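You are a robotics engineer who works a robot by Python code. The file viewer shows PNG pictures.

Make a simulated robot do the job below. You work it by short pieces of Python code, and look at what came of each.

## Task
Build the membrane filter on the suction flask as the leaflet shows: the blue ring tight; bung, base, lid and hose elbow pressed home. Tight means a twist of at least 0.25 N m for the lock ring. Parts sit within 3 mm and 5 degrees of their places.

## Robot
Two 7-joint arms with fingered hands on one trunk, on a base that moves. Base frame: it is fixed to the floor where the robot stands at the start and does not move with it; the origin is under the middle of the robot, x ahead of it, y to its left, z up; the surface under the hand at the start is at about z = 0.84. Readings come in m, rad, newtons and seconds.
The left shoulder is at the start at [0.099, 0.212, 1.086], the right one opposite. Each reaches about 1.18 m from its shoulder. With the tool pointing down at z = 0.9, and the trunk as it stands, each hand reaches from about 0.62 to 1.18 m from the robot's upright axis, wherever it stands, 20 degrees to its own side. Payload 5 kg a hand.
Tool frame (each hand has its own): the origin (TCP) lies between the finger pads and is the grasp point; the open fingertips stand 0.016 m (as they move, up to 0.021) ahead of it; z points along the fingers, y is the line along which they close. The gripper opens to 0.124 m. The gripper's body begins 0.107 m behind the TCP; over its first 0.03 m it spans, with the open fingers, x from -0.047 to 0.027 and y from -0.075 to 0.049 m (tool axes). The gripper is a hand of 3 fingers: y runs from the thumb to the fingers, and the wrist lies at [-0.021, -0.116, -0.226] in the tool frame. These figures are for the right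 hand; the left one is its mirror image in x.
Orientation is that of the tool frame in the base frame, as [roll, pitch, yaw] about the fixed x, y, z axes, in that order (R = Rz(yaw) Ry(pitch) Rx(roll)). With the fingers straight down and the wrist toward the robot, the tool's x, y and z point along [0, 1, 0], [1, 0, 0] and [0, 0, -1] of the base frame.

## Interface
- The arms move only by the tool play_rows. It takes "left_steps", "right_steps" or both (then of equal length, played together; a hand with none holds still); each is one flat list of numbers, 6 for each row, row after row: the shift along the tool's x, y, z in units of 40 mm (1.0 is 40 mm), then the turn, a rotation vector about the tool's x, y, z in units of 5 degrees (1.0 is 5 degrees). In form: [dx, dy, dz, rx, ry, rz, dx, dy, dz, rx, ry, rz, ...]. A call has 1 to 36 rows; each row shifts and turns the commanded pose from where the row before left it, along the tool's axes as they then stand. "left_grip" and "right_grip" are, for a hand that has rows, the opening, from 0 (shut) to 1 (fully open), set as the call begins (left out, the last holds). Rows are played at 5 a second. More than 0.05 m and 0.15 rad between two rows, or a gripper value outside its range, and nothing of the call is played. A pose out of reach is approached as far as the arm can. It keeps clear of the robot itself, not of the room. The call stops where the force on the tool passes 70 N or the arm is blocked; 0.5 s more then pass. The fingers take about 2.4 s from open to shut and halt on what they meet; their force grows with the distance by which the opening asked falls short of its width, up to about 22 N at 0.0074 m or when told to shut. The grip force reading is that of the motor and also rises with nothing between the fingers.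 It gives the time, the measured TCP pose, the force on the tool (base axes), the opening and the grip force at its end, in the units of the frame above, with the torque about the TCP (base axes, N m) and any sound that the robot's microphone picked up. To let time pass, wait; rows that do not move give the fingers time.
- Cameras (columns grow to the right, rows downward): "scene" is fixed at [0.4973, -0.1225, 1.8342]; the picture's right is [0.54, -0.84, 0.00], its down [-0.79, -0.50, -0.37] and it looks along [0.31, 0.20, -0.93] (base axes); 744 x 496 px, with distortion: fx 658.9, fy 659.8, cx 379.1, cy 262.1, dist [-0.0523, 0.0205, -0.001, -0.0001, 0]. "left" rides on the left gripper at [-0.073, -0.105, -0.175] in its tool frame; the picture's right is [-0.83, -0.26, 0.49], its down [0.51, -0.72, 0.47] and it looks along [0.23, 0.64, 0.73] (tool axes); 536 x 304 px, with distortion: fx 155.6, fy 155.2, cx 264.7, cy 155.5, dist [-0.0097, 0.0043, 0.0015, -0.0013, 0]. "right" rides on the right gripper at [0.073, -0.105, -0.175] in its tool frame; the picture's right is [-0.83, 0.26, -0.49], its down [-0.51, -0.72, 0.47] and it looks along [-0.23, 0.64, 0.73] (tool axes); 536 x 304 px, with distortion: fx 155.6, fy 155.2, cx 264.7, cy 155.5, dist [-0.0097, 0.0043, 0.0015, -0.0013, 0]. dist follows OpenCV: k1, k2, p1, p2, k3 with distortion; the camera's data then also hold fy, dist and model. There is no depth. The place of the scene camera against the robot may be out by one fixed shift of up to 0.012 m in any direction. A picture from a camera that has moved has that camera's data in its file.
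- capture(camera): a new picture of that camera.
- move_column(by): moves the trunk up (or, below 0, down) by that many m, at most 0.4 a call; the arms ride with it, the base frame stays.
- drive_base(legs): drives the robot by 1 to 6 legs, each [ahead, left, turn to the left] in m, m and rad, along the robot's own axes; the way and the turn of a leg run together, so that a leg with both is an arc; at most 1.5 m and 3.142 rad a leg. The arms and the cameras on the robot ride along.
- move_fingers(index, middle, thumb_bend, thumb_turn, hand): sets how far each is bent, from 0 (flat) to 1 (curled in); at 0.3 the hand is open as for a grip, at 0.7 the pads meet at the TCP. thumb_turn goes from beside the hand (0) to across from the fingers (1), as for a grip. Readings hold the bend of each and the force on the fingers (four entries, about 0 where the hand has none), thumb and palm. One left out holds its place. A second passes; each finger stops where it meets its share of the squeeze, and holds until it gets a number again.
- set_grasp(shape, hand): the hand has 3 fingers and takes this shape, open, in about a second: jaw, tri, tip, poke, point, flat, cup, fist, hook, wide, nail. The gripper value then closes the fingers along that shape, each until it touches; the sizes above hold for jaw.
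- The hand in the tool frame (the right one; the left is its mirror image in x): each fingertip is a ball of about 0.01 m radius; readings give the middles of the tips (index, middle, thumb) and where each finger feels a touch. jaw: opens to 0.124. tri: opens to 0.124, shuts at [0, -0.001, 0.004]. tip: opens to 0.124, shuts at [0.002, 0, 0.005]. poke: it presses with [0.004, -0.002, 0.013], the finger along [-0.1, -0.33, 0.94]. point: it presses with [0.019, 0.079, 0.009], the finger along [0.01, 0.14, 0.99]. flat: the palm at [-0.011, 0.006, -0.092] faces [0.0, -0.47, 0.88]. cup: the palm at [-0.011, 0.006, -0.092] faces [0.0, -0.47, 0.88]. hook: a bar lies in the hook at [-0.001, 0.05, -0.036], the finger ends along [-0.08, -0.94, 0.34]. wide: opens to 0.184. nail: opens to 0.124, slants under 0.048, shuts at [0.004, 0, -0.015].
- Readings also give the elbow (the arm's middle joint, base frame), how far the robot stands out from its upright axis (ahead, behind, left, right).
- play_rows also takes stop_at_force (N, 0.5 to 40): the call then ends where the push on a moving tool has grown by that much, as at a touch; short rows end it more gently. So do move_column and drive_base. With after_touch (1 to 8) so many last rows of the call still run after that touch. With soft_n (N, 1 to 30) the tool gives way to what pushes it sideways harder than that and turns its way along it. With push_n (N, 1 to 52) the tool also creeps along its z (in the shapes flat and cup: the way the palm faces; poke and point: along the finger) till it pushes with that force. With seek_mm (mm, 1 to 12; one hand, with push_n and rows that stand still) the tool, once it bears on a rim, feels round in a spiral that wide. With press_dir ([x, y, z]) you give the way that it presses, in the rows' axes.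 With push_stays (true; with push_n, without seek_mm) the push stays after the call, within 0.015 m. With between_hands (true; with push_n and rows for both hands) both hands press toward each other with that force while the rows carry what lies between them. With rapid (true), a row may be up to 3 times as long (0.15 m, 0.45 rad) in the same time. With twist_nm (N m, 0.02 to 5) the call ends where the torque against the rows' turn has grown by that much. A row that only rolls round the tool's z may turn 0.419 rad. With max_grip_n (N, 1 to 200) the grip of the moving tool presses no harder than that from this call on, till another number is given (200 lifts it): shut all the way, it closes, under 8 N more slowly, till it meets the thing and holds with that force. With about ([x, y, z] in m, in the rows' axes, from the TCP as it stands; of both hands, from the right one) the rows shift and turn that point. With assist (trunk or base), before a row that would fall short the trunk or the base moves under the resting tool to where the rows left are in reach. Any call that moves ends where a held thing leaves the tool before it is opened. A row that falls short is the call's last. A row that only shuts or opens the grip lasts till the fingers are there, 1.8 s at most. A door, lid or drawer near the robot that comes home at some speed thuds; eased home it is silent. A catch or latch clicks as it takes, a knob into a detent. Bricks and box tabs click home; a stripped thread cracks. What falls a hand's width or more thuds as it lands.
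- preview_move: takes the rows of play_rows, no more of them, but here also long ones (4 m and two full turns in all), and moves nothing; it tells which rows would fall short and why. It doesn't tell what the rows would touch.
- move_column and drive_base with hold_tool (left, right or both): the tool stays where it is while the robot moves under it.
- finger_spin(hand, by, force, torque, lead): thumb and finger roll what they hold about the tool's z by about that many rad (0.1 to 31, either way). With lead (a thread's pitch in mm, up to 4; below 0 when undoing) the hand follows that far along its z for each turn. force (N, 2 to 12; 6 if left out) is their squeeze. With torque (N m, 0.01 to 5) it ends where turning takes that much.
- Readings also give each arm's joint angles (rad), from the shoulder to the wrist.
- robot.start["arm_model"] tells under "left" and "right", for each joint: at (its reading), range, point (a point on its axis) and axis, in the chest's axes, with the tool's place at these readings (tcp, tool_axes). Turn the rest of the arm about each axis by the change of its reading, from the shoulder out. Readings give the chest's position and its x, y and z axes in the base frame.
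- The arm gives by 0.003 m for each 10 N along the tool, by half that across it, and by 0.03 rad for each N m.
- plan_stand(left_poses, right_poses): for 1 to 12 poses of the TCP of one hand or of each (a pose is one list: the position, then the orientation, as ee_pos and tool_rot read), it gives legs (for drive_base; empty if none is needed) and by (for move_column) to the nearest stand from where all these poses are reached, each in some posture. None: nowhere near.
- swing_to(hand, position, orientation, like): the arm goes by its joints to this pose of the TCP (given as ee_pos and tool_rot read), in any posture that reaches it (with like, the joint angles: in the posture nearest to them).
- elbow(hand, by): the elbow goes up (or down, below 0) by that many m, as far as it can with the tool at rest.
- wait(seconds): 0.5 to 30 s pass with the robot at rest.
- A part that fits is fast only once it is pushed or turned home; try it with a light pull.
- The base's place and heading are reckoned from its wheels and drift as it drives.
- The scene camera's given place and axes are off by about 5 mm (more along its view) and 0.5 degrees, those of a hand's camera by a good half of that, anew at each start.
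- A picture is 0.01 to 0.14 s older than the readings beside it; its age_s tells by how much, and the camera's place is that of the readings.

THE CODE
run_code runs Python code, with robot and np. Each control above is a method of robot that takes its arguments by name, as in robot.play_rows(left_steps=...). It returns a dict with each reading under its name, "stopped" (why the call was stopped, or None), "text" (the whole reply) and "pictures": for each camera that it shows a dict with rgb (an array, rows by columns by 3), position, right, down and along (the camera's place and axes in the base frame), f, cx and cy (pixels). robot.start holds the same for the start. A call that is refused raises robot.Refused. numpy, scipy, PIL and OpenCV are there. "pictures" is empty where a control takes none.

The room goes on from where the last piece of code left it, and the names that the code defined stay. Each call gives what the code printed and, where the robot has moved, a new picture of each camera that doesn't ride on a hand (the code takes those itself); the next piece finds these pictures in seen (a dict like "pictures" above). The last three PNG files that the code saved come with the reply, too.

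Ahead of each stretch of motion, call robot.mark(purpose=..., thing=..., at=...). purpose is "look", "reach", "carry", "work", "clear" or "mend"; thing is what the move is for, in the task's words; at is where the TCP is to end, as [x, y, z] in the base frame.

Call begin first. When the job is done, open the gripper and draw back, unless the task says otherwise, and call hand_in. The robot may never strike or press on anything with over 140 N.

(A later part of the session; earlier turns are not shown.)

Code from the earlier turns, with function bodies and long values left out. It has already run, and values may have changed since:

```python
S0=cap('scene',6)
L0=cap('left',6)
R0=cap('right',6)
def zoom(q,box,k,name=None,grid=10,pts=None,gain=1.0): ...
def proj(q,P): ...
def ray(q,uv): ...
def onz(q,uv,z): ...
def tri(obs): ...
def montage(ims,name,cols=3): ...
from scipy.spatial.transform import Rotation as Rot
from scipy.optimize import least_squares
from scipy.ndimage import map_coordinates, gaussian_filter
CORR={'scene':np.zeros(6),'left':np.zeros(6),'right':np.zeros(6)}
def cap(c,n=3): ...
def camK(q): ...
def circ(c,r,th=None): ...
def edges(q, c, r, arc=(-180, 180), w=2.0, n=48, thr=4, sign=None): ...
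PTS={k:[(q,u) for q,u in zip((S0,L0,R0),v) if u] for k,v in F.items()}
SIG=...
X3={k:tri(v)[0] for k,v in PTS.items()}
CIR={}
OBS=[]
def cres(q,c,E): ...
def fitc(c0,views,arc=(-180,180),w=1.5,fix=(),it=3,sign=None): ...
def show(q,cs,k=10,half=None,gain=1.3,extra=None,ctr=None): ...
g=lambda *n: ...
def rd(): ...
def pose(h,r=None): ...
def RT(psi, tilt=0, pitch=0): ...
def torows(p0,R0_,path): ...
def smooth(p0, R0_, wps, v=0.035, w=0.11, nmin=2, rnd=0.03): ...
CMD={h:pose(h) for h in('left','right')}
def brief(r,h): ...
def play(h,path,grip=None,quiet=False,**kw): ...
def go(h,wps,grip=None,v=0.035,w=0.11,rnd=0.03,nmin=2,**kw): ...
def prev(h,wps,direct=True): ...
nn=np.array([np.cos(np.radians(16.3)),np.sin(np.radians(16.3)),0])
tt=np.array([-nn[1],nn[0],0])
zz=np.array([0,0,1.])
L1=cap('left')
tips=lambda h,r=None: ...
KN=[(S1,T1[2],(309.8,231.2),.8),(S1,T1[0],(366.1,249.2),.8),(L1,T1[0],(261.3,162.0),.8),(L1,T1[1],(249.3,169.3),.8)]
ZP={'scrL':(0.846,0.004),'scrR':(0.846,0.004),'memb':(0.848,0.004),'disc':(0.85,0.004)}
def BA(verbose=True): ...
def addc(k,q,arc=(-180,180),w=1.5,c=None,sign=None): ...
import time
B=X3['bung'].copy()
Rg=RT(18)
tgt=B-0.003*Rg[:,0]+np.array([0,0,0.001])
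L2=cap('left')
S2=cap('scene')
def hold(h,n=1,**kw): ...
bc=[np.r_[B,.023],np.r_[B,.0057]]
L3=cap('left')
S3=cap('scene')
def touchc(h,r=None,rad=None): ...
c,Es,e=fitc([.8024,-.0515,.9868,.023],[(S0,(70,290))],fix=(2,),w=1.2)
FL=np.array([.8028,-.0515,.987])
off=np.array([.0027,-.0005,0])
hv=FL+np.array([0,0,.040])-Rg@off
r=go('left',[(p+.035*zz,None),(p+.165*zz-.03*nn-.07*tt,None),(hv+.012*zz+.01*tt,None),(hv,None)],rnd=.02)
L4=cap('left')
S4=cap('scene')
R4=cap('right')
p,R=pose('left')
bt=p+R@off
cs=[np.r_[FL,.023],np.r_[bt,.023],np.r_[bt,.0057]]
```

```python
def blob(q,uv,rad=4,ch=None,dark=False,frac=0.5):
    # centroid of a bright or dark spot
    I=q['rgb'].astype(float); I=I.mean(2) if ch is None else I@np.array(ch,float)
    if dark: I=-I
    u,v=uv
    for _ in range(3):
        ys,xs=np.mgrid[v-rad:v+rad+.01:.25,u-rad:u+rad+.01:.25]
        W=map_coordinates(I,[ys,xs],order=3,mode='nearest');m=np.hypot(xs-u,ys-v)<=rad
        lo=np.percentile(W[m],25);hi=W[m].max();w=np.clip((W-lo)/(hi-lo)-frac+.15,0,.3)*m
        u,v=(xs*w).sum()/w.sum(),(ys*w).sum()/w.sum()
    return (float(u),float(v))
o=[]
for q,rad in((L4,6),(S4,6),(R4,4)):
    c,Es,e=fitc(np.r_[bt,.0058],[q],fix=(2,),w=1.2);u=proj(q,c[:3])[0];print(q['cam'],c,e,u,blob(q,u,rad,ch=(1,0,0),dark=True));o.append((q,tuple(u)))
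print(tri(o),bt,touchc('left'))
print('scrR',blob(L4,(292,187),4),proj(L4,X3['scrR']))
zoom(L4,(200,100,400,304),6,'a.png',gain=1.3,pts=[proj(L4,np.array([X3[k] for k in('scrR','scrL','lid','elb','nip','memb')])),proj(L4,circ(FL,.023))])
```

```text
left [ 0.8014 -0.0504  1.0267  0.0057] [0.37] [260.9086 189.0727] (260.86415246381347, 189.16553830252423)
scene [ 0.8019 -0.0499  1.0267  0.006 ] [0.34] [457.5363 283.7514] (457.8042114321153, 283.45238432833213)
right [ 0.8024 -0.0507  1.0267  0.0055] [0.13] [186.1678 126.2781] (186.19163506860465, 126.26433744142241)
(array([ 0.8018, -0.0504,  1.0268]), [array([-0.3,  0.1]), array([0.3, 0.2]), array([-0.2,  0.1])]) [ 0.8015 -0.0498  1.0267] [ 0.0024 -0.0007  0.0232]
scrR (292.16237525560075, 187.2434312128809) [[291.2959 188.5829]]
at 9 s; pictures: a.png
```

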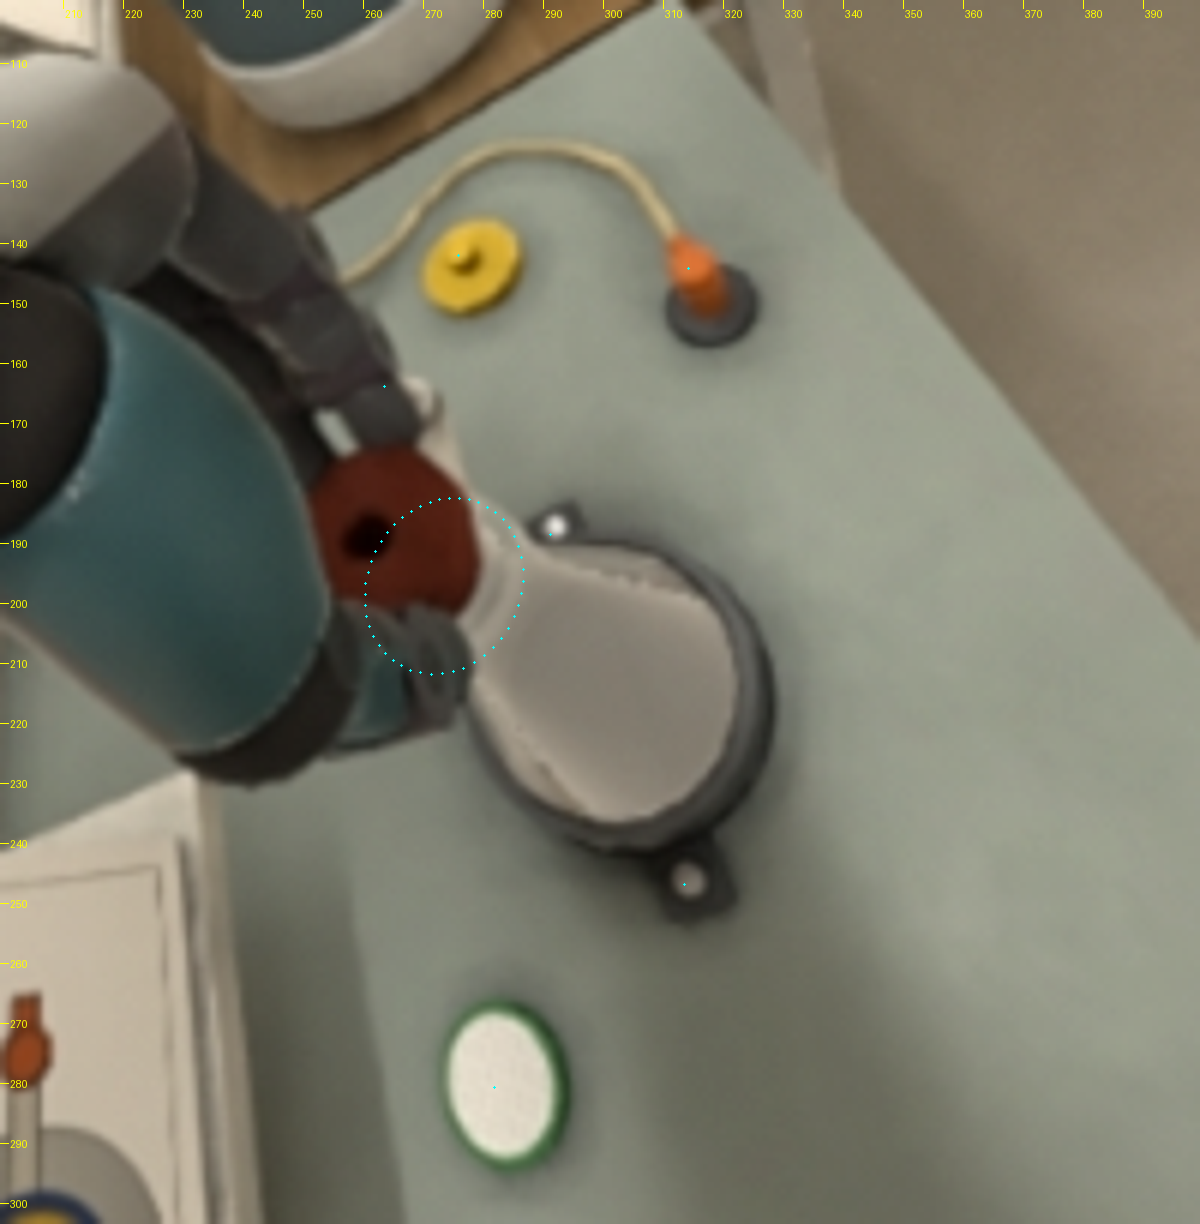

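```python
def camK(q):
    if '_R' not in q:
        Rc=np.array([q['right'],q['down'],q['along']],float);U,_,Vt=np.linalg.svd(Rc);q['_R']=U@Vt
        q['_K']=np.array([[q['f'],0,q['cx']],[0,q['fy'],q['cy']],[0,0,1.]])
    c=CORR[q['cam']]+q.get('d',0)
    key=c.tobytes()
    if q.get('_k')!=key:
        q['_k']=key;q['_v']=(q['_K'],Rot.from_rotvec(c[3:]).as_matrix()@q['_R'],np.array(q['position'],float)+q['_R'].T@c[:3],np.array(q['dist'],float))
    return q['_v']
VS=np.array([.0005]*3+[.0015]*3)
def BA(verbose=True,nf=15):
    pk=list(PTS);ck=[k for k in CIR if any(o[0]==k for o in OBS)];cams=list(CORR)
    vs=[]
    for q in [q for k in pk for q,u in PTS[k]]+[o[1] for o in OBS]:
        if q['cam']!='scene' and not any(q is v for v in vs): vs.append(q)
    x0=np.concatenate([CORR[c] for c in cams]+[X3[k] for k in pk]+[CIR[k] for k in ck]+[q.get('d',np.zeros(6)) for q in vs])
    def f(x):
        for i,c in enumerate(cams): CORR[c]=x[6*i:6*i+6].copy()
        for i,k in enumerate(pk): X3[k]=x[18+3*i:21+3*i].copy()
        b=18+3*len(pk)
        for i,k in enumerate(ck): CIR[k]=x[b+4*i:b+4*i+4].copy()
        b+=4*len(ck)
        for i,q in enumerate(vs): q['d']=x[b+6*i:b+6*i+6].copy()
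        r=[CORR[c]/SIG[c] for c in cams]+[q['d']/VS for q in vs]
        for k in pk:
            for q,u in PTS[k]: r.append((proj(q,X3[k])[0]-u)/0.3)
        for q,P,u,s in KN: r.append((proj(q,P)[0]-u)/s)
        for k,(z,s) in ZP.items(): r.append([((X3[k] if k in X3 else CIR[k])[2]-z)/s])
        for k,v,s in XP: r.append((X3[k][:len(v)]-v)/s)
        for k,q,E in OBS: r.append(cres(q,CIR[k],E)/0.25/np.sqrt(max(1,len(E)/8)))
        return np.concatenate(r)
    s=least_squares(f,x0,loss='soft_l1',f_scale=1.5,x_scale=0.001,max_nfev=nf)
    f(s.x)
    if verbose:
        for c in cams: print(c,CORR[c])
        for k in pk: print(k,X3[k],[np.round(proj(q,X3[k])[0]-u,1).tolist() for q,u in PTS[k]])
        print('KN',[np.round(proj(q,P)[0]-u,1).tolist() for q,P,u,s in KN])
        for k in ck: print(k,CIR[k],[round(float(np.sqrt(np.mean(cres(q,CIR[k],E)**2))),2) for kk,q,E in OBS if kk==k])
        for q in vs: print(q['cam'],q['d'])
PTS['b4']=o;X3['b4']=tri(o)[0]
XP=[('b4',(p+R@[.0025,-.0006,0])[:2],.0007),('bung',np.array([.8164,.1484]),.0009)]
PTS['scrR'].append((L4,blob(L4,(292,187),4)));PTS['scrL'].append((L4,blob(L4,(314.3,246),4.5)))
PTS['elb'].append((L4,(314.4,143.3)));PTS['lid'].append((L4,(276.3,141.3)))
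print(addc('memb_i',L4,w=2.5))
CIR['lid_t']=np.array([.852,-.2597,.852,.0256])
for q in(S0,R0,L4): print(addc('lid_t',q,arc=(70,290),w=1.8))
t=time.time();BA();print(time.time()-t)
```

```text
(array([0.8522, 0.0668, 0.8494, 0.0183]), [0.08])
(array([ 0.8519, -0.2597,  0.852 ,  0.0255]), [0.15])
(array([ 0.8527, -0.2591,  0.852 ,  0.0251]), [0.07])
(array([ 0.8513, -0.2626,  0.852 ,  0.0259]), [0.09])
scene [-0.0035 -0.0079 -0.0035 -0.0008 -0.0028 -0.0044]
left [ 0.0006 -0.0002  0.0004  0.0036 -0.      0.0028]
right [-0.0019  0.0036 -0.0068  0.0022  0.0013  0.0018]
disc [0.7684 0.3676 0.8513] [[-0.1, 0.0], [0.0, 0.1], [0.1, -0.1]]
base [0.7307 0.238  0.9241] [[-0.2, 0.2], [-0.1, -0.2], [0.1, -0.1]]
ring [0.591  0.2849 0.8727] [[-0.2, 0.2], [-0.0, -0.3]]
bung [0.8158 0.1474 0.8683] [[0.0, 0.1], [-0.0, 0.1], [-0.1, 0.1], [-0.0, 0.0], [-0.2, 0.1]]
memb [0.8542 0.0683 0.8489] [[-0.0, 0.1], [-0.1, 0.1], [0.1, -0.1], [-0.1, -0.0]]
flask [ 0.8023 -0.0515  0.9865] [[-0.3, 0.2], [-0.3, -0.6], [0.2, 0.5]]
scrL [0.7845 0.0119 0.8474] [[-0.1, 0.2], [-0.2, 0.0], [-0.1, -0.2], [0.0, -0.0], [-0.1, -0.2]]
scrR [ 0.82   -0.1151  0.8482] [[-0.1, 0.3], [0.1, -0.1], [-0.3, 0.2]]
nip [ 0.8209 -0.1147  0.9868] [[0.1, 0.2], [-0.0, 0.1], [-0.1, -0.3], [-0.2, -0.1]]
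fun [ 0.9806 -0.0937  0.9281] [[-0.2, -0.1], [0.0, -0.1], [0.4, 0.7]]
lid [ 0.8515 -0.2602  0.8624] [[-0.1, -0.0], [0.0, -0.1], [0.1, 0.3], [-0.1, 0.3]]
elb [ 0.7417 -0.2026  0.8795] [[0.2, 0.0], [-0.1, -0.0], [-0.1, -0.1], [0.2, 0.2]]
ledR [ 0.9209 -0.0184  0.9404] [[0.0, -0.2], [0.2, 0.0], [-0.1, 0.3]]
ledL [0.8    0.4302 0.9279] [[0.1, 0.2], [-1.9, -0.1]]
brdL [0.8036 0.4047 0.9473] [[-0.0, -0.1], [0.1, 0.0]]
brdR [0.9185 0.0023 0.946 ] [[0.2, -0.4], [0.4, 0.2], [-0.6, 0.1]]
topR [1.0602 0.042  1.2061] [[0.1, 0.0], [-0.3, -0.0]]
b4 [ 0.8017 -0.0498  1.0272] [[0.2, -0.1], [-0.0, -0.1], [-0.1, -0.0]]
KN [[-0.2, -0.2], [0.1, -0.0], [-0.5, 0.2], [-0.1, -0.3]]
base_t [0.7312 0.2386 0.9234 0.0251] [0.15, 0.09, 0.11]
memb_i [0.8543 0.0682 0.8485 0.0183] [0.21, 0.13, 0.12, 0.19, 0.12]
disc_t [0.7686 0.3675 0.8513 0.0176] [0.23, 0.12, 0.19]
ring_i [0.5915 0.2855 0.8712 0.0221] [0.17, 0.19]
lid_t [ 0.8511 -0.2602  0.8528  0.0255] [0.15, 0.11, 0.12]
left [-0.0001 -0.0003  0.0001 -0.0007 -0.      0.0005]
right [ 0.0001  0.0001 -0.      0.0004 -0.0003  0.0002]
left [ 0.0006 -0.0001 -0.0003 -0.0002 -0.0006  0.0018]
left [-0.0004  0.0002 -0.0001  0.0005  0.0006 -0.0001]
left [-0.      0.0002  0.0003  0.0008 -0.     -0.0018]
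right [-0.0001 -0.     -0.0001 -0.0001  0.0005  0.    ]
8.362895250320435
at 9 s; pictures: none, as the robot has not moved
```

```python
FL=np.array([.8024,-.0516,.9865])
p=CMD['left'][0]+np.r_[(FL-X3['b4'])[:2],0]
robot.mark(purpose='carry',thing='bung',at=[p[0],p[1],.997])
path=[(np.array([p[0],p[1],z]),Rg) for z in np.arange(1.022,0.9935,-0.004)]
r=play('left',path,stop_at_force=6)
print(r['left_touch'])
```

```text
left t 11.6 stop: stopped in row 8 (left hand): the force on the tool changed by as much as was asked; the commanded pose now lies on the row's line, as far along as the tool got | p [ 0.8007 -0.0524  0.9998] rpy [180.    0.1  18. ] F [0.3, 0.9, 0.6] T [-0.03, 0.0, 0.0] w 0.0366 gf 19.1
   tips [[-0.0091, 0.0269, 0.0046], [0.0158, 0.0267, 0.0056], [0.0, -0.0315, 0.0027]] ff [12.4, 6.4, 0.0, 0.0, 18.8, 0.1] q [1.908, 0.326, -0.794, 1.518, 1.367, -1.578, -0.244]
   NOTE ["left joints allow a turn about the tool's z of: [2.269, -3.665]", 'heard: snap', "stopped in row 8 (left hand): the force on the tool changed by as much as was asked; the commanded pose now lies on the row's line, as far along as the tool got"]
[[-0.0057, 0.0202, 0.0061], [0.0132, 0.0195, 0.0057], [0.0009, -0.0236, 0.0027]]
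at 12 s; pictures: scene
```

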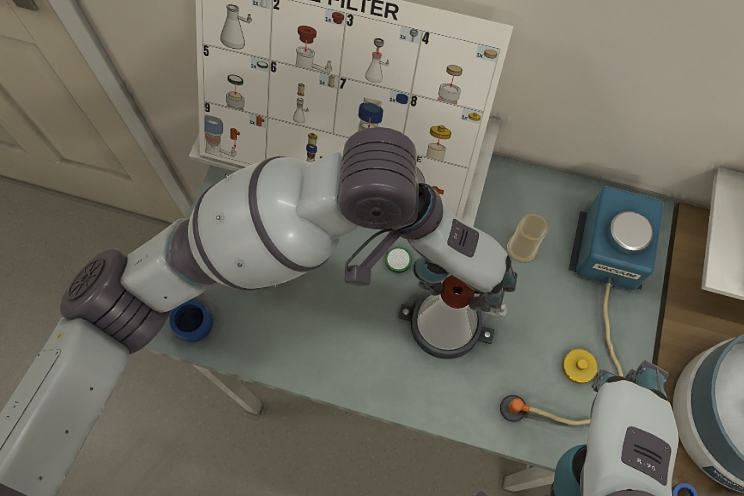

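```python
def brief(r,h):
    p,R=pose(h,r)
    print(h,'t',r['time_s'],'| p',p,'rpy',np.degrees(r[h+'_tool_rot']).round(1),'F',r.get(h+'_mean force',r[h+'_ft_force']),'T',r[h+'_ft_torque'],'w',r[h+'_gripper_width'],'gf',r[h+'_grasp_force'])
    print('   tips',r[h+'_fingertips'],'ff',r[h+'_finger forces'],'touch',r.get(h+'_touch'))
    known=('time_s','left_','right_','trunk','robot x','stands','chest','at ')
    ex=[l for l in r['text'].split('\n') if l and not l.startswith(known)]
    if ex: print('   NOTE',ex)
robot.mark(purpose='work',thing='bung',at=[.8007,-.0524,.997])
r=hold('left',5,push_n=15)
L5=cap('left');S5=cap('scene');R5=cap('right')
o5=[]
for q,rad in((L5,6),(S5,6),(R5,4)):
    u=blob(q,proj(q,FL+[0,0,.011])[0],rad,ch=(1,0,0),dark=True);o5.append((q,u))
print(tri(o5))
cs=[np.r_[FL,.023],np.r_[FL+[0,0,.010],.023],np.r_[FL+[0,0,.01],.0057]]
montage([show(L5,cs,7,45,gain=1.4),show(S5,cs,7,45,gain=1.4),show(R5,cs,14,22,gain=1.1)],'a.png')
```

```text
left t 12.8 | p [ 0.8007 -0.0542  0.999 ] rpy [179.9  -0.1  17.9] F [-1.23, 0.49, 10.02] T [0.02, 0.0, 0.04] w 0.0373 gf 21.9
   tips [[-0.0089, 0.0266, 0.0043], [0.0167, 0.0256, 0.0037], [0.0, -0.0315, 0.0027]] ff [14.7, 7.6, 0.0, 0.0, 23.2, 0.0] touch [[-0.0067, 0.0205, 0.0042], [0.0129, 0.019, 0.004], [0.0007, -0.0239, 0.0027]]
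   NOTE ["left joints allow a turn about the tool's z of: [2.443, -3.665]"]
(array([ 0.8032, -0.0522,  0.9991]), [array([-0.2,  0.3]), array([0.2, 0.6]), array([-0. , -0.1])])
at 13 s; pictures: scene, a.png
```

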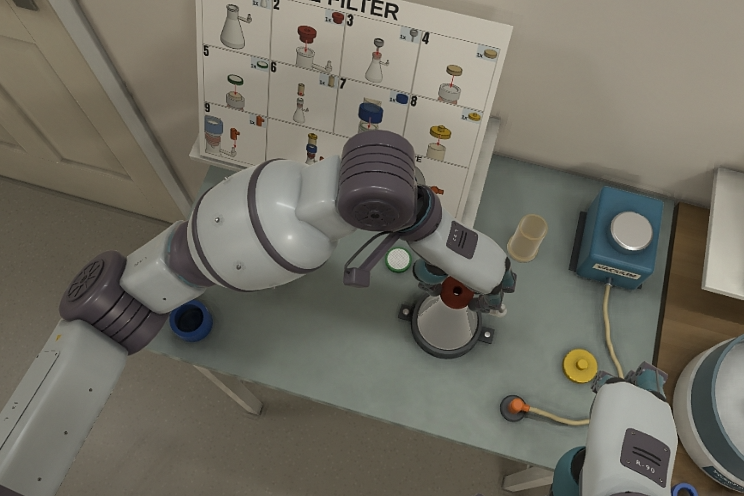

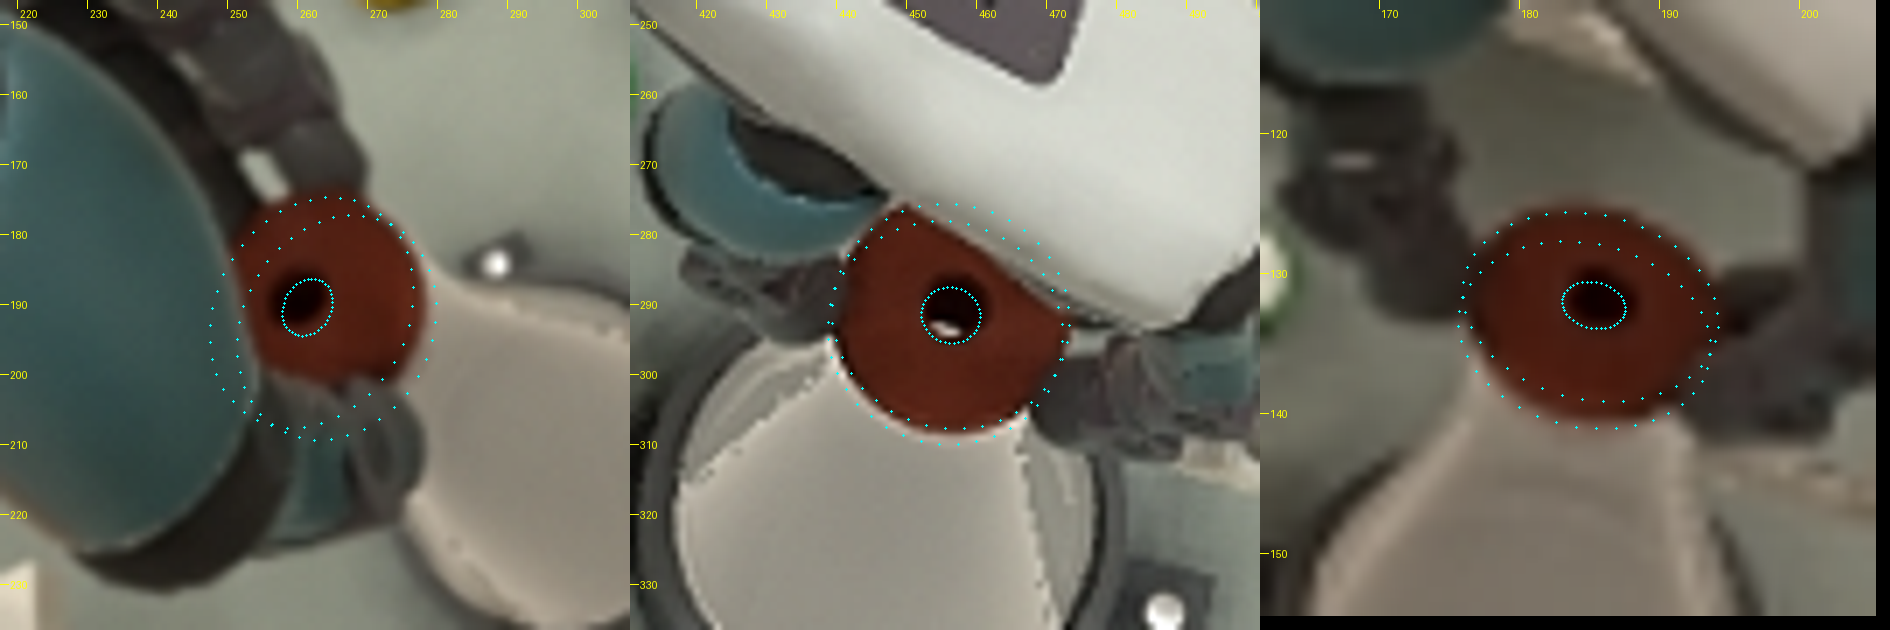

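```python
print(r['left_ft_force'])
Bb=X3['bung']
for q in (L2,L1,R0):
    c0,_,e0=fitc(np.r_[Bb,.0058],[q],fix=(2,),w=1.2)
    c,Es,e=fitc([c0[0],c0[1],Bb[2]-.010,.023],[(q,(-50,40))],fix=(0,1,3),w=1.5);print(q['cam'],Bb[2]-c[2],e)
print(fitc([.8024,-.0516,.9865,.023],[(S0,(70,290)),(S0,(-50,50)),(R0,(70,290)),(L0,(100,260)),(S4,(-50,50)),(R4,(-50,50))],w=1.0)[::2])
montage([show(L2,[np.r_[c0[:2],Bb[2]-.010,.023]],14,25,gain=1.8),show(L4,[np.r_[FL,.023]],14,25,gain=1.2),show(L0,[np.r_[FL,.023]],14,25,gain=1.5)],'a.png')
```

```text
[-1.8, 0.6, 13.3]
left 0.013669283287535472 [0.4]
left 0.009741923418302822 [0.34]
right 0.016208345024299797 [0.29]
(array([ 0.8014, -0.052 ,  0.9892,  0.0234]), [0.18, 0.16, 0.16, 0.43, 0.17, 0.55])
at 13 s; pictures: none, as the robot has not moved
```

```python
p,R=CMD['left']
r=play('left',[(p+.001*zz,R),(p+.002*zz,R),(p+.002*zz,R),(p+.002*zz,R)])
```

```text
left t 13.7 | p [ 0.8009 -0.0544  0.9991] rpy [179.9  -0.1  17.9] F [-1.25, 0.9, 11.32] T [0.03, -0.02, 0.03] w 0.0373 gf 21.4
   tips [[-0.0089, 0.0266, 0.0043], [0.0167, 0.0256, 0.0037], [0.0, -0.0315, 0.0027]] ff [14.4, 7.5, 0.1, 0.0, 22.6, 0.1] touch [[-0.0059, 0.0198, 0.0041], [0.0127, 0.0187, 0.0042], [0.0011, -0.0235, 0.0025]]
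   NOTE ["left joints allow a turn about the tool's z of: [2.269, -3.665]"]
at 14 s; pictures: scene
```

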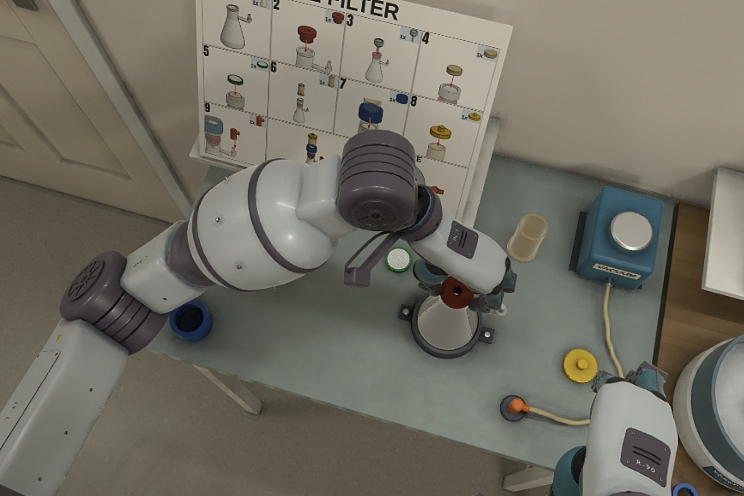

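```python
p,R=CMD['left']
r=play('left',[(p+.0025*zz,R),(p+.0045*zz,R),(p+.0045*zz,R),(p+.0045*zz,R)]);print(r['left_ft_force'])
```

```text
left t 14.6 | p [ 0.8009 -0.0531  0.999 ] rpy [180.    0.   17.9] F [-1.48, -0.2, 4.01] T [-0.04, -0.01, 0.03] w 0.037 gf 22.1
   tips [[-0.0086, 0.0257, 0.005], [0.0159, 0.0258, 0.0047], [0.0, -0.0315, 0.0027]] ff [14.5, 7.1, 0.1, 0.0, 21.6, 0.0] touch [[-0.0062, 0.0198, 0.0048], [0.013, 0.0193, 0.005], [0.0012, -0.0236, 0.0031]]
   NOTE ["left joints allow a turn about the tool's z of: [2.269, -3.665]"]
[-1.1, -0.3, 3.7]
at 15 s; pictures: scene
```

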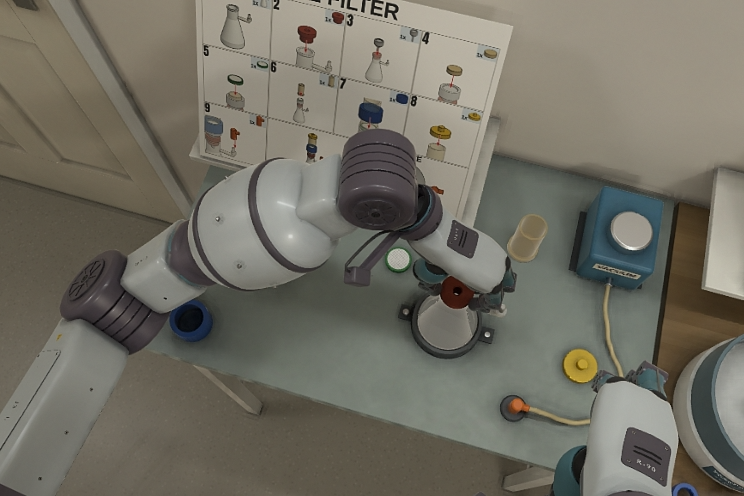

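```python
p,R=CMD['left']
r=play('left',[(p+.0025*zz,R),(p+.0043*zz,R),(p+.0043*zz,R),(p+.0043*zz,R)]);print(r['left_ft_force'])
```

```text
left t 15.8 | p [ 0.8009 -0.0539  1.0007] rpy [180.    0.   17.9] F [0.09, -0.05, -2.68] T [0.01, 0.0, -0.01] w 0.0358 gf 21.6
   tips [[-0.008, 0.0265, 0.0055], [0.0158, 0.0263, 0.0047], [0.0, -0.0315, 0.0027]] ff [14.3, 7.6, 0.1, 0.1, 20.5, 0.0] touch [[-0.0065, 0.0193, 0.0048], [0.0125, 0.0188, 0.0052], [0.0004, -0.0242, 0.0033]]
   NOTE ["left joints allow a turn about the tool's z of: [2.269, -3.665]"]
[-1.2, 0.7, -1.5]
at 16 s; pictures: scene
```

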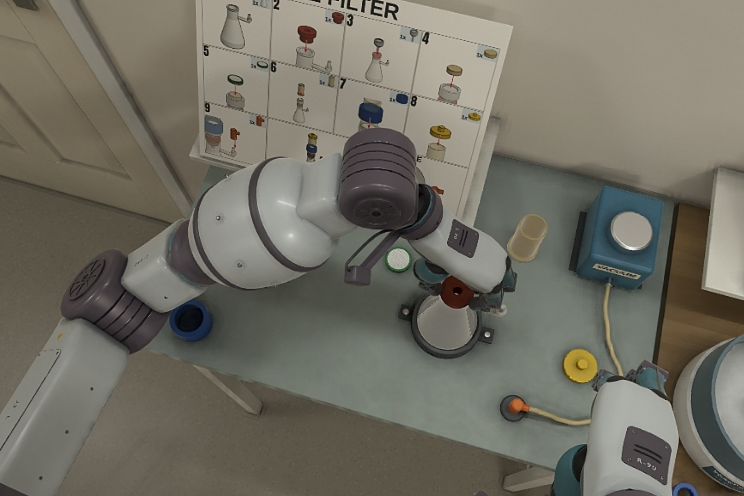

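```python
BS=CIR['base_t'][:3].copy()
robot.mark(purpose='clear',thing='bung',at=[.80,-.04,1.04])
r=hold('left',1,grip=0.58,quiet=True)
p,R=CMD['left']
off=np.array([.003,-.0005,0])
tg=BS-Rg@off+np.array([0,0,-.005])
robot.mark(purpose='reach',thing='base',at=tg.tolist())
r=go('left',[(p+.035*zz,Rg),(p+.04*zz+.08*tt,None),(tg+.07*zz-.03*tt,None),(tg+.04*zz,None)],rnd=.02)
L6=cap('left');S6=cap('scene');R6=cap('right')
cs=[np.r_[FL,.023],np.r_[FL+[0,0,.0125],.023],np.r_[FL+[0,0,.0125],.0057]]
montage([show(L6,[CIR['base_t']],7,45,gain=1.4),show(S6,cs,14,22,gain=1.4),show(L6,cs,14,22,gain=1.4),show(R6,cs,14,22,gain=1.1),show(R0,[CIR['base_t']],10,30,gain=1.2),show(S0,[CIR['base_t']],8,38,gain=1.3)],'a.png')
```

```text
left t 20.5 | p [0.729  0.2374 0.9504] rpy [179.9   0.   17.9] F [-0.2, 0.0, 0.2] T [-0.02, 0.01, -0.01] w 0.0717 gf 0.0
   tips [[-0.0091, 0.0454, 0.005], [0.0146, 0.0453, 0.0051], [-0.0003, -0.0467, 0.0033]] ff [0.0, 0.0, 0.0, 0.0, 0.1, 0.0] touch None
   NOTE ["left joints allow a turn about the tool's z of: [2.443, -3.491]"]
at 21 s; pictures: scene, a.png
```

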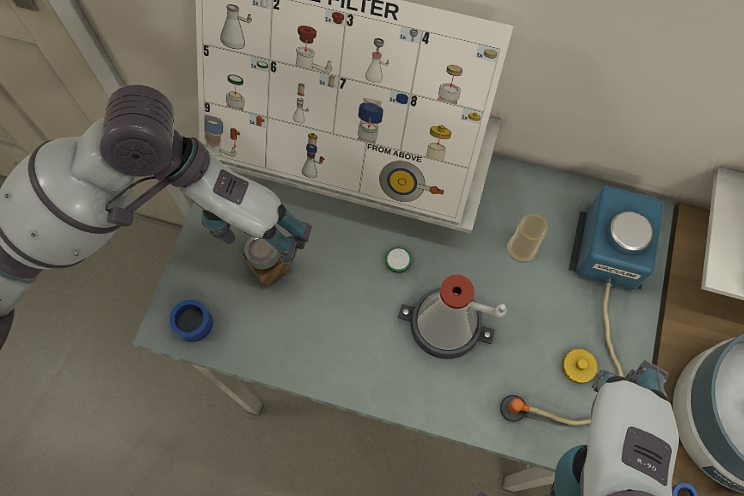

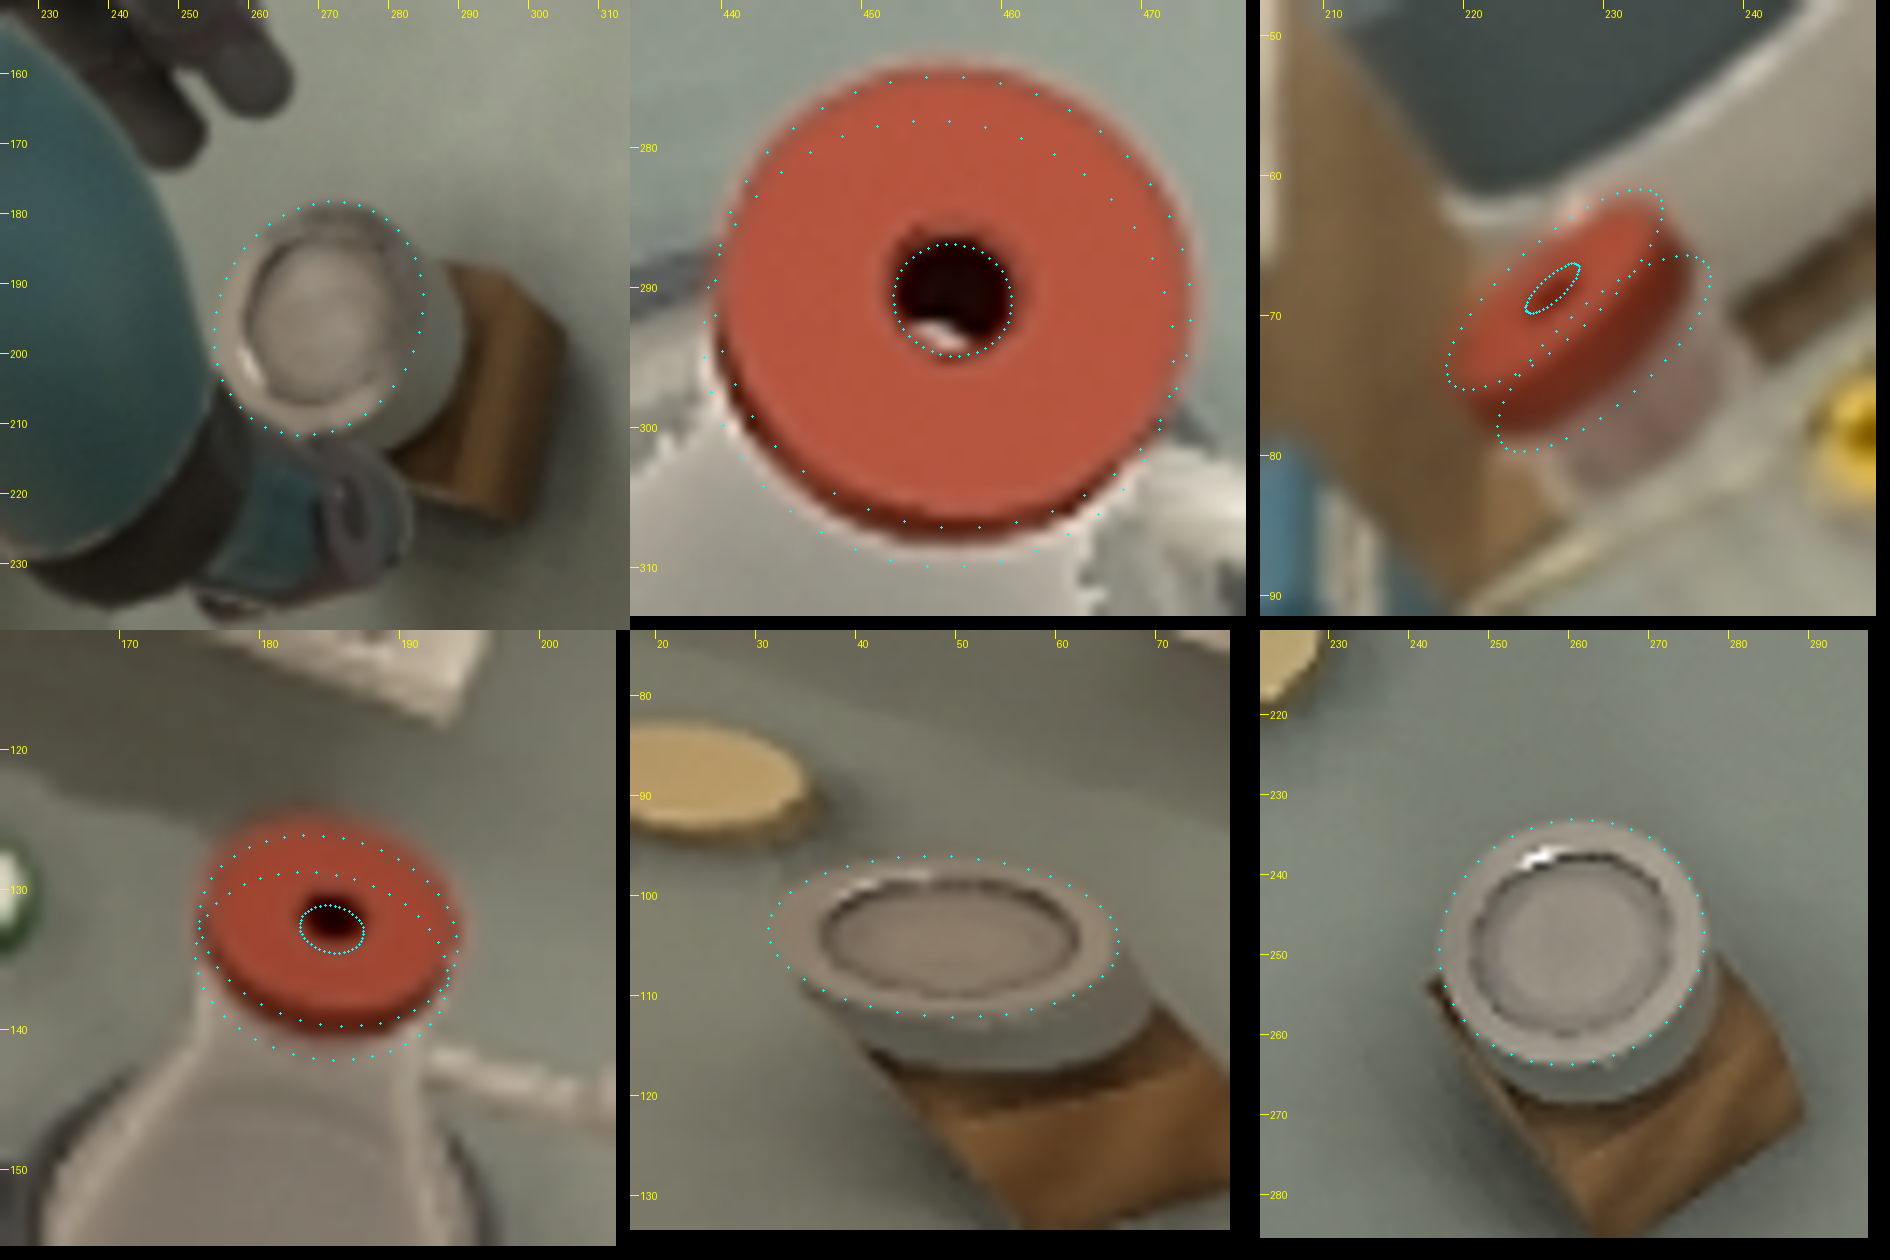

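```python
CMD['left']=pose('left')
def enh(q,box,k,lo=2,hi=98,pts=None):
    a=q['rgb'].astype(float);x0,y0,x1,y1=box;s=a[max(0,y0):y1,max(0,x0):x1]
    l,h=np.percentile(s,lo),np.percentile(s,hi)
    return zoom({'rgb':np.clip((a-l)/(h-l)*255,0,255)},box,k,pts=pts)
CIR['bung_t']=np.array([.8028,-.0516,1.000,.023])
for q,arc in((S6,(80,280)),(R6,(80,280)),(L6,(-50,50))): print(addc('bung_t',q,arc,w=1.3))
o6=[(S6,blob(S6,(456.5,290.5),6,ch=(1,0,0),dark=True)),(R6,blob(R6,(185.5,132.3),4,ch=(1,0,0),dark=True)),(L6,blob(L6,(226.5,68.3),2.5,ch=(1,0,0),dark=True))]
print(tri(o6),o6[2][1])
print(addc('base_t',L6,(60,300),w=1.5))
c=CIR['base_t']
for q in(S0,R0,L6): print(q['cam'],'head bottom',fitc([c[0],c[1],.902,.025],[(q,(-50,50))],fix=(0,1,3),w=2)[::2])
montage([enh(L6,(208,52,250,94),16),enh(L1,(232,62,282,112),14,pts=[proj(L1,circ([.8024,-.0516,.9895],.023))]),enh(L0,(432,42,488,92),12,pts=[proj(L0,circ([.8024,-.0516,.9895],.023))])],'a.png')
```

```text
(array([ 0.8032, -0.0514,  1.    ,  0.0228]), [0.07])
(array([ 0.8054, -0.0501,  1.    ,  0.0228]), [0.12])
(array([ 0.8011, -0.0469,  1.    ,  0.0228]), [0.05])
(array([ 0.8037, -0.0508,  0.9989]), [array([-0.2, -0.2]), array([-0. ,  0.4]), array([-0.5, -0. ])]) (226.40333790741343, 68.6767901988599)
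(array([0.7305, 0.2388, 0.9234, 0.0248]), [0.38])
scene head bottom (array([0.7312, 0.2386, 0.9027, 0.025 ]), [0.14])
right head bottom (array([0.7312, 0.2386, 0.9031, 0.025 ]), [0.11])
left head bottom (array([0.7312, 0.2386, 0.901 , 0.025 ]), [0.11])
at 21 s; pictures: none, as the robot has not moved
```

View /workdir/runs/start0/a.png

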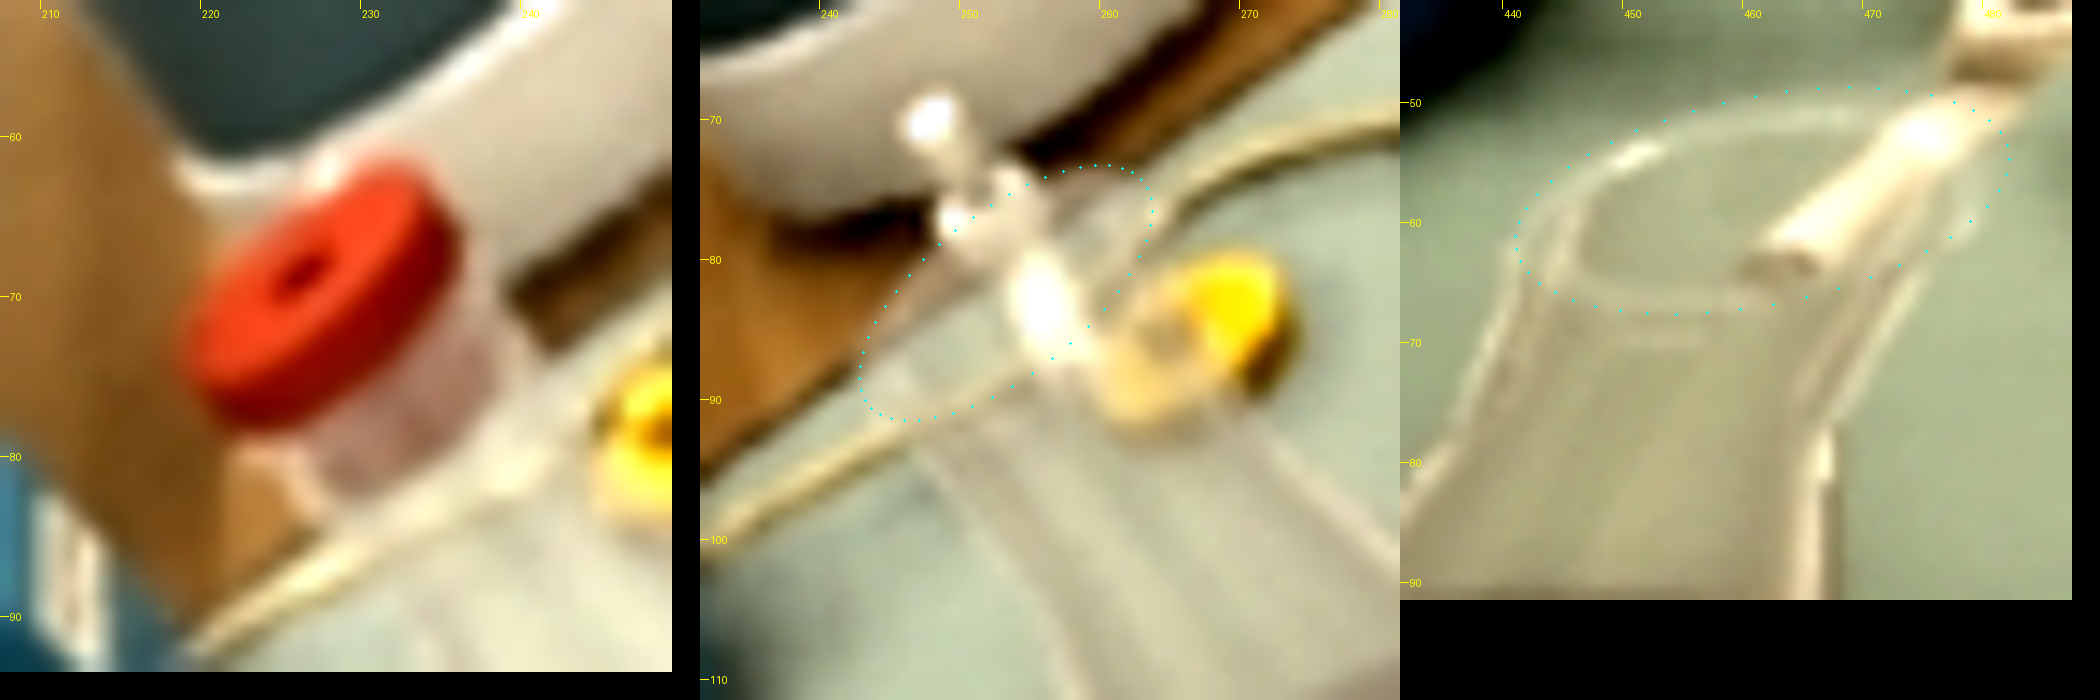

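```python
PTS['bh']=o6;X3['bh']=tri(o6)[0]
for k,rad in(('scrL',3.5),): PTS[k].append((L6,blob(L6,proj(L6,X3[k])[0],rad)))
print(addc('memb_i',L6,w=1.5))
BA(False)
for k in('bh','scrL','scrR','nip','b4'):print(k,X3[k])
for k in CIR:print(k,CIR[k])
print(CORR,L6['d'])
BS=CIR['base_t'][:3].copy()
tg=BS-Rg@off+np.array([0,0,-.0055])
robot.mark(purpose='reach',thing='base',at=tg.tolist())
r=go('left',[(tg,Rg)],v=.02)
r=hold('left',1,grip=0)
print(touchc('left'))
L7=cap('left');S7=cap('scene')
montage([show(L7,[CIR['base_t']],8,45,gain=1.4),show(S7,[CIR['base_t']],8,45,gain=1.4)],'a.png')
```

```text
(array([0.8545, 0.068 , 0.8485, 0.0161]), [0.38])
bh [ 0.8034 -0.0512  0.999 ]
scrL [0.7844 0.0118 0.8476]
scrR [ 0.8201 -0.1151  0.8484]
nip [ 0.8208 -0.1148  0.9872]
b4 [ 0.8019 -0.0498  1.0268]
base_t [0.7312 0.2387 0.923  0.025 ]
memb_i [0.8544 0.0682 0.8488 0.0182]
disc_t [0.7685 0.3675 0.8513 0.0176]
ring_i [0.5914 0.2855 0.8708 0.0221]
lid_t [ 0.8511 -0.2601  0.8534  0.0255]
bung_t [ 0.8036 -0.0513  0.9992  0.0229]
{'scene': array([-0.0036, -0.0072, -0.0037, -0.0016, -0.0029, -0.0037]), 'left': array([0.0004, 0.0002, 0.0001, 0.0021, 0.    , 0.0035]), 'right': array([-0.002 ,  0.0045, -0.0067,  0.0014,  0.0012,  0.0023])} [-0.0003  0.     -0.0002 -0.0006 -0.0005 -0.0001]
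left t 21.5 | p [0.7281 0.2386 0.9181] rpy [180.    0.   17.9] F [0.7, 0.4, 0.7] T [-0.01, 0.05, 0.0] w 0.0717 gf 0.2
   tips [[-0.0091, 0.0454, 0.005], [0.0146, 0.0453, 0.0051], [-0.0003, -0.0467, 0.0033]] ff [0.0, 0.0, 0.1, 0.0, 0.0, 0.0] touch None
   NOTE ["left joints allow a turn about the tool's z of: [2.618, -3.316]"]
left t 23.4 | p [0.7281 0.2385 0.9181] rpy [180.    0.   17.9] F [-0.28, 0.07, -0.03] T [-0.06, 0.03, 0.03] w 0.0402 gf 22.3
   tips [[-0.0083, 0.0276, 0.0052], [0.0161, 0.0295, 0.0053], [0.0003, -0.0332, 0.0031]] ff [12.8, 7.4, 0.1, 0.0, 20.6, 0.0] touch [[-0.0046, 0.0225, 0.0047], [0.0144, 0.0219, 0.005], [0.0007, -0.025, 0.0031]]
   NOTE ["left joints allow a turn about the tool's z of: [2.618, -3.316]"]
[ 0.0042 -0.0006  0.0247]
at 23 s; pictures: scene, a.png
```

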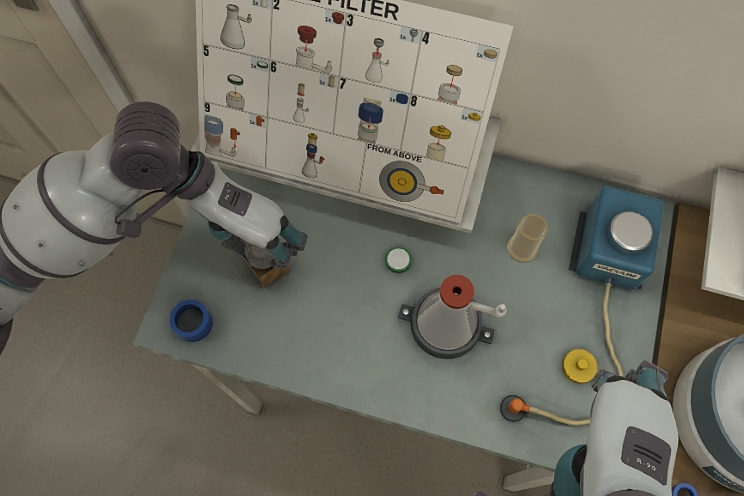

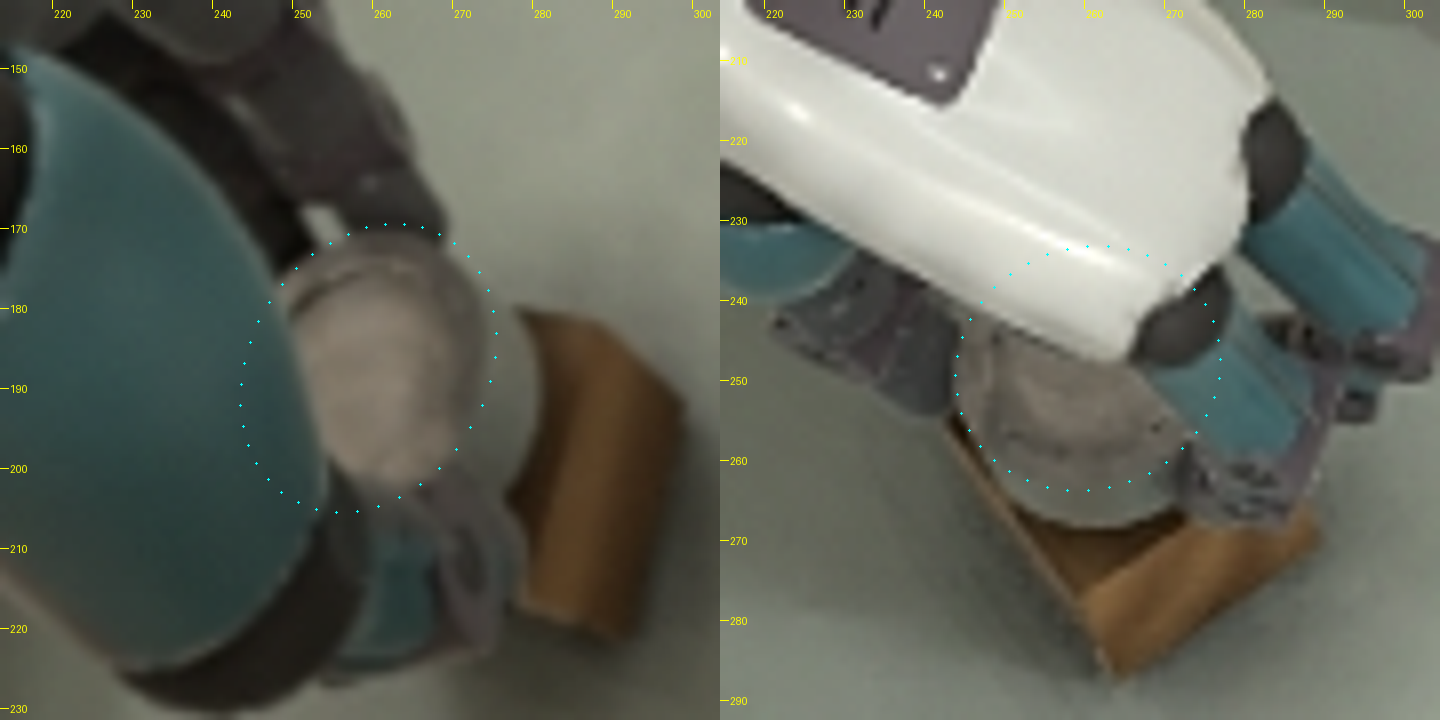

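```python
AX=np.array([.8033,-.0513,0])
off=np.array([.004,-.0007,0])
hv=AX-Rg@off+np.array([0,0,1.088])
robot.mark(purpose='carry',thing='base',at=[hv[0],hv[1],1.03])
p=CMD['left'][0]
r=go('left',[(p+.085*zz,None),(p+.17*zz-.10*tt,None),(hv+.01*zz+.02*tt,None),(hv,None)],v=.03,rnd=.02)
L8=cap('left');S8=cap('scene');R8=cap('right')
p,R=pose('left');bt=p+R@off+[0,0,.005]
cs=[np.r_[bt,.025],np.r_[bt-[0,0,.021],.025],np.r_[X3['bh'],.0057]]
ex=lambda q:[proj(q,[bt-[0,0,z] for z in np.arange(0,.09,.01)])]
montage([show(L8,cs,7,45,gain=1.4,extra=ex(L8)),show(S8,cs,7,45,gain=1.4,extra=ex(S8)),show(R8,cs,11,28,gain=1.1,extra=ex(R8))],'a.png')
print(touchc('left'))
```

```text
left t 27.2 | p [ 0.8021 -0.0541  1.0865] rpy [-179.5    0.2   18. ] F [0.1, 0.4, -0.9] T [-0.01, 0.01, -0.02] w 0.0384 gf 21.7
   tips [[-0.0098, 0.0256, 0.005], [0.0145, 0.0289, 0.0048], [0.0004, -0.0317, 0.003]] ff [12.0, 11.6, 0.0, 0.0, 21.0, 0.0] touch [[-0.0056, 0.02, 0.0049], [0.0133, 0.023, 0.005], [0.0024, -0.0253, 0.0048]]
   NOTE ["left joints allow a turn about the tool's z of: [1.396, -3.316]"]
[ 0.0074 -0.0011  0.0248]
at 27 s; pictures: scene, a.png
```

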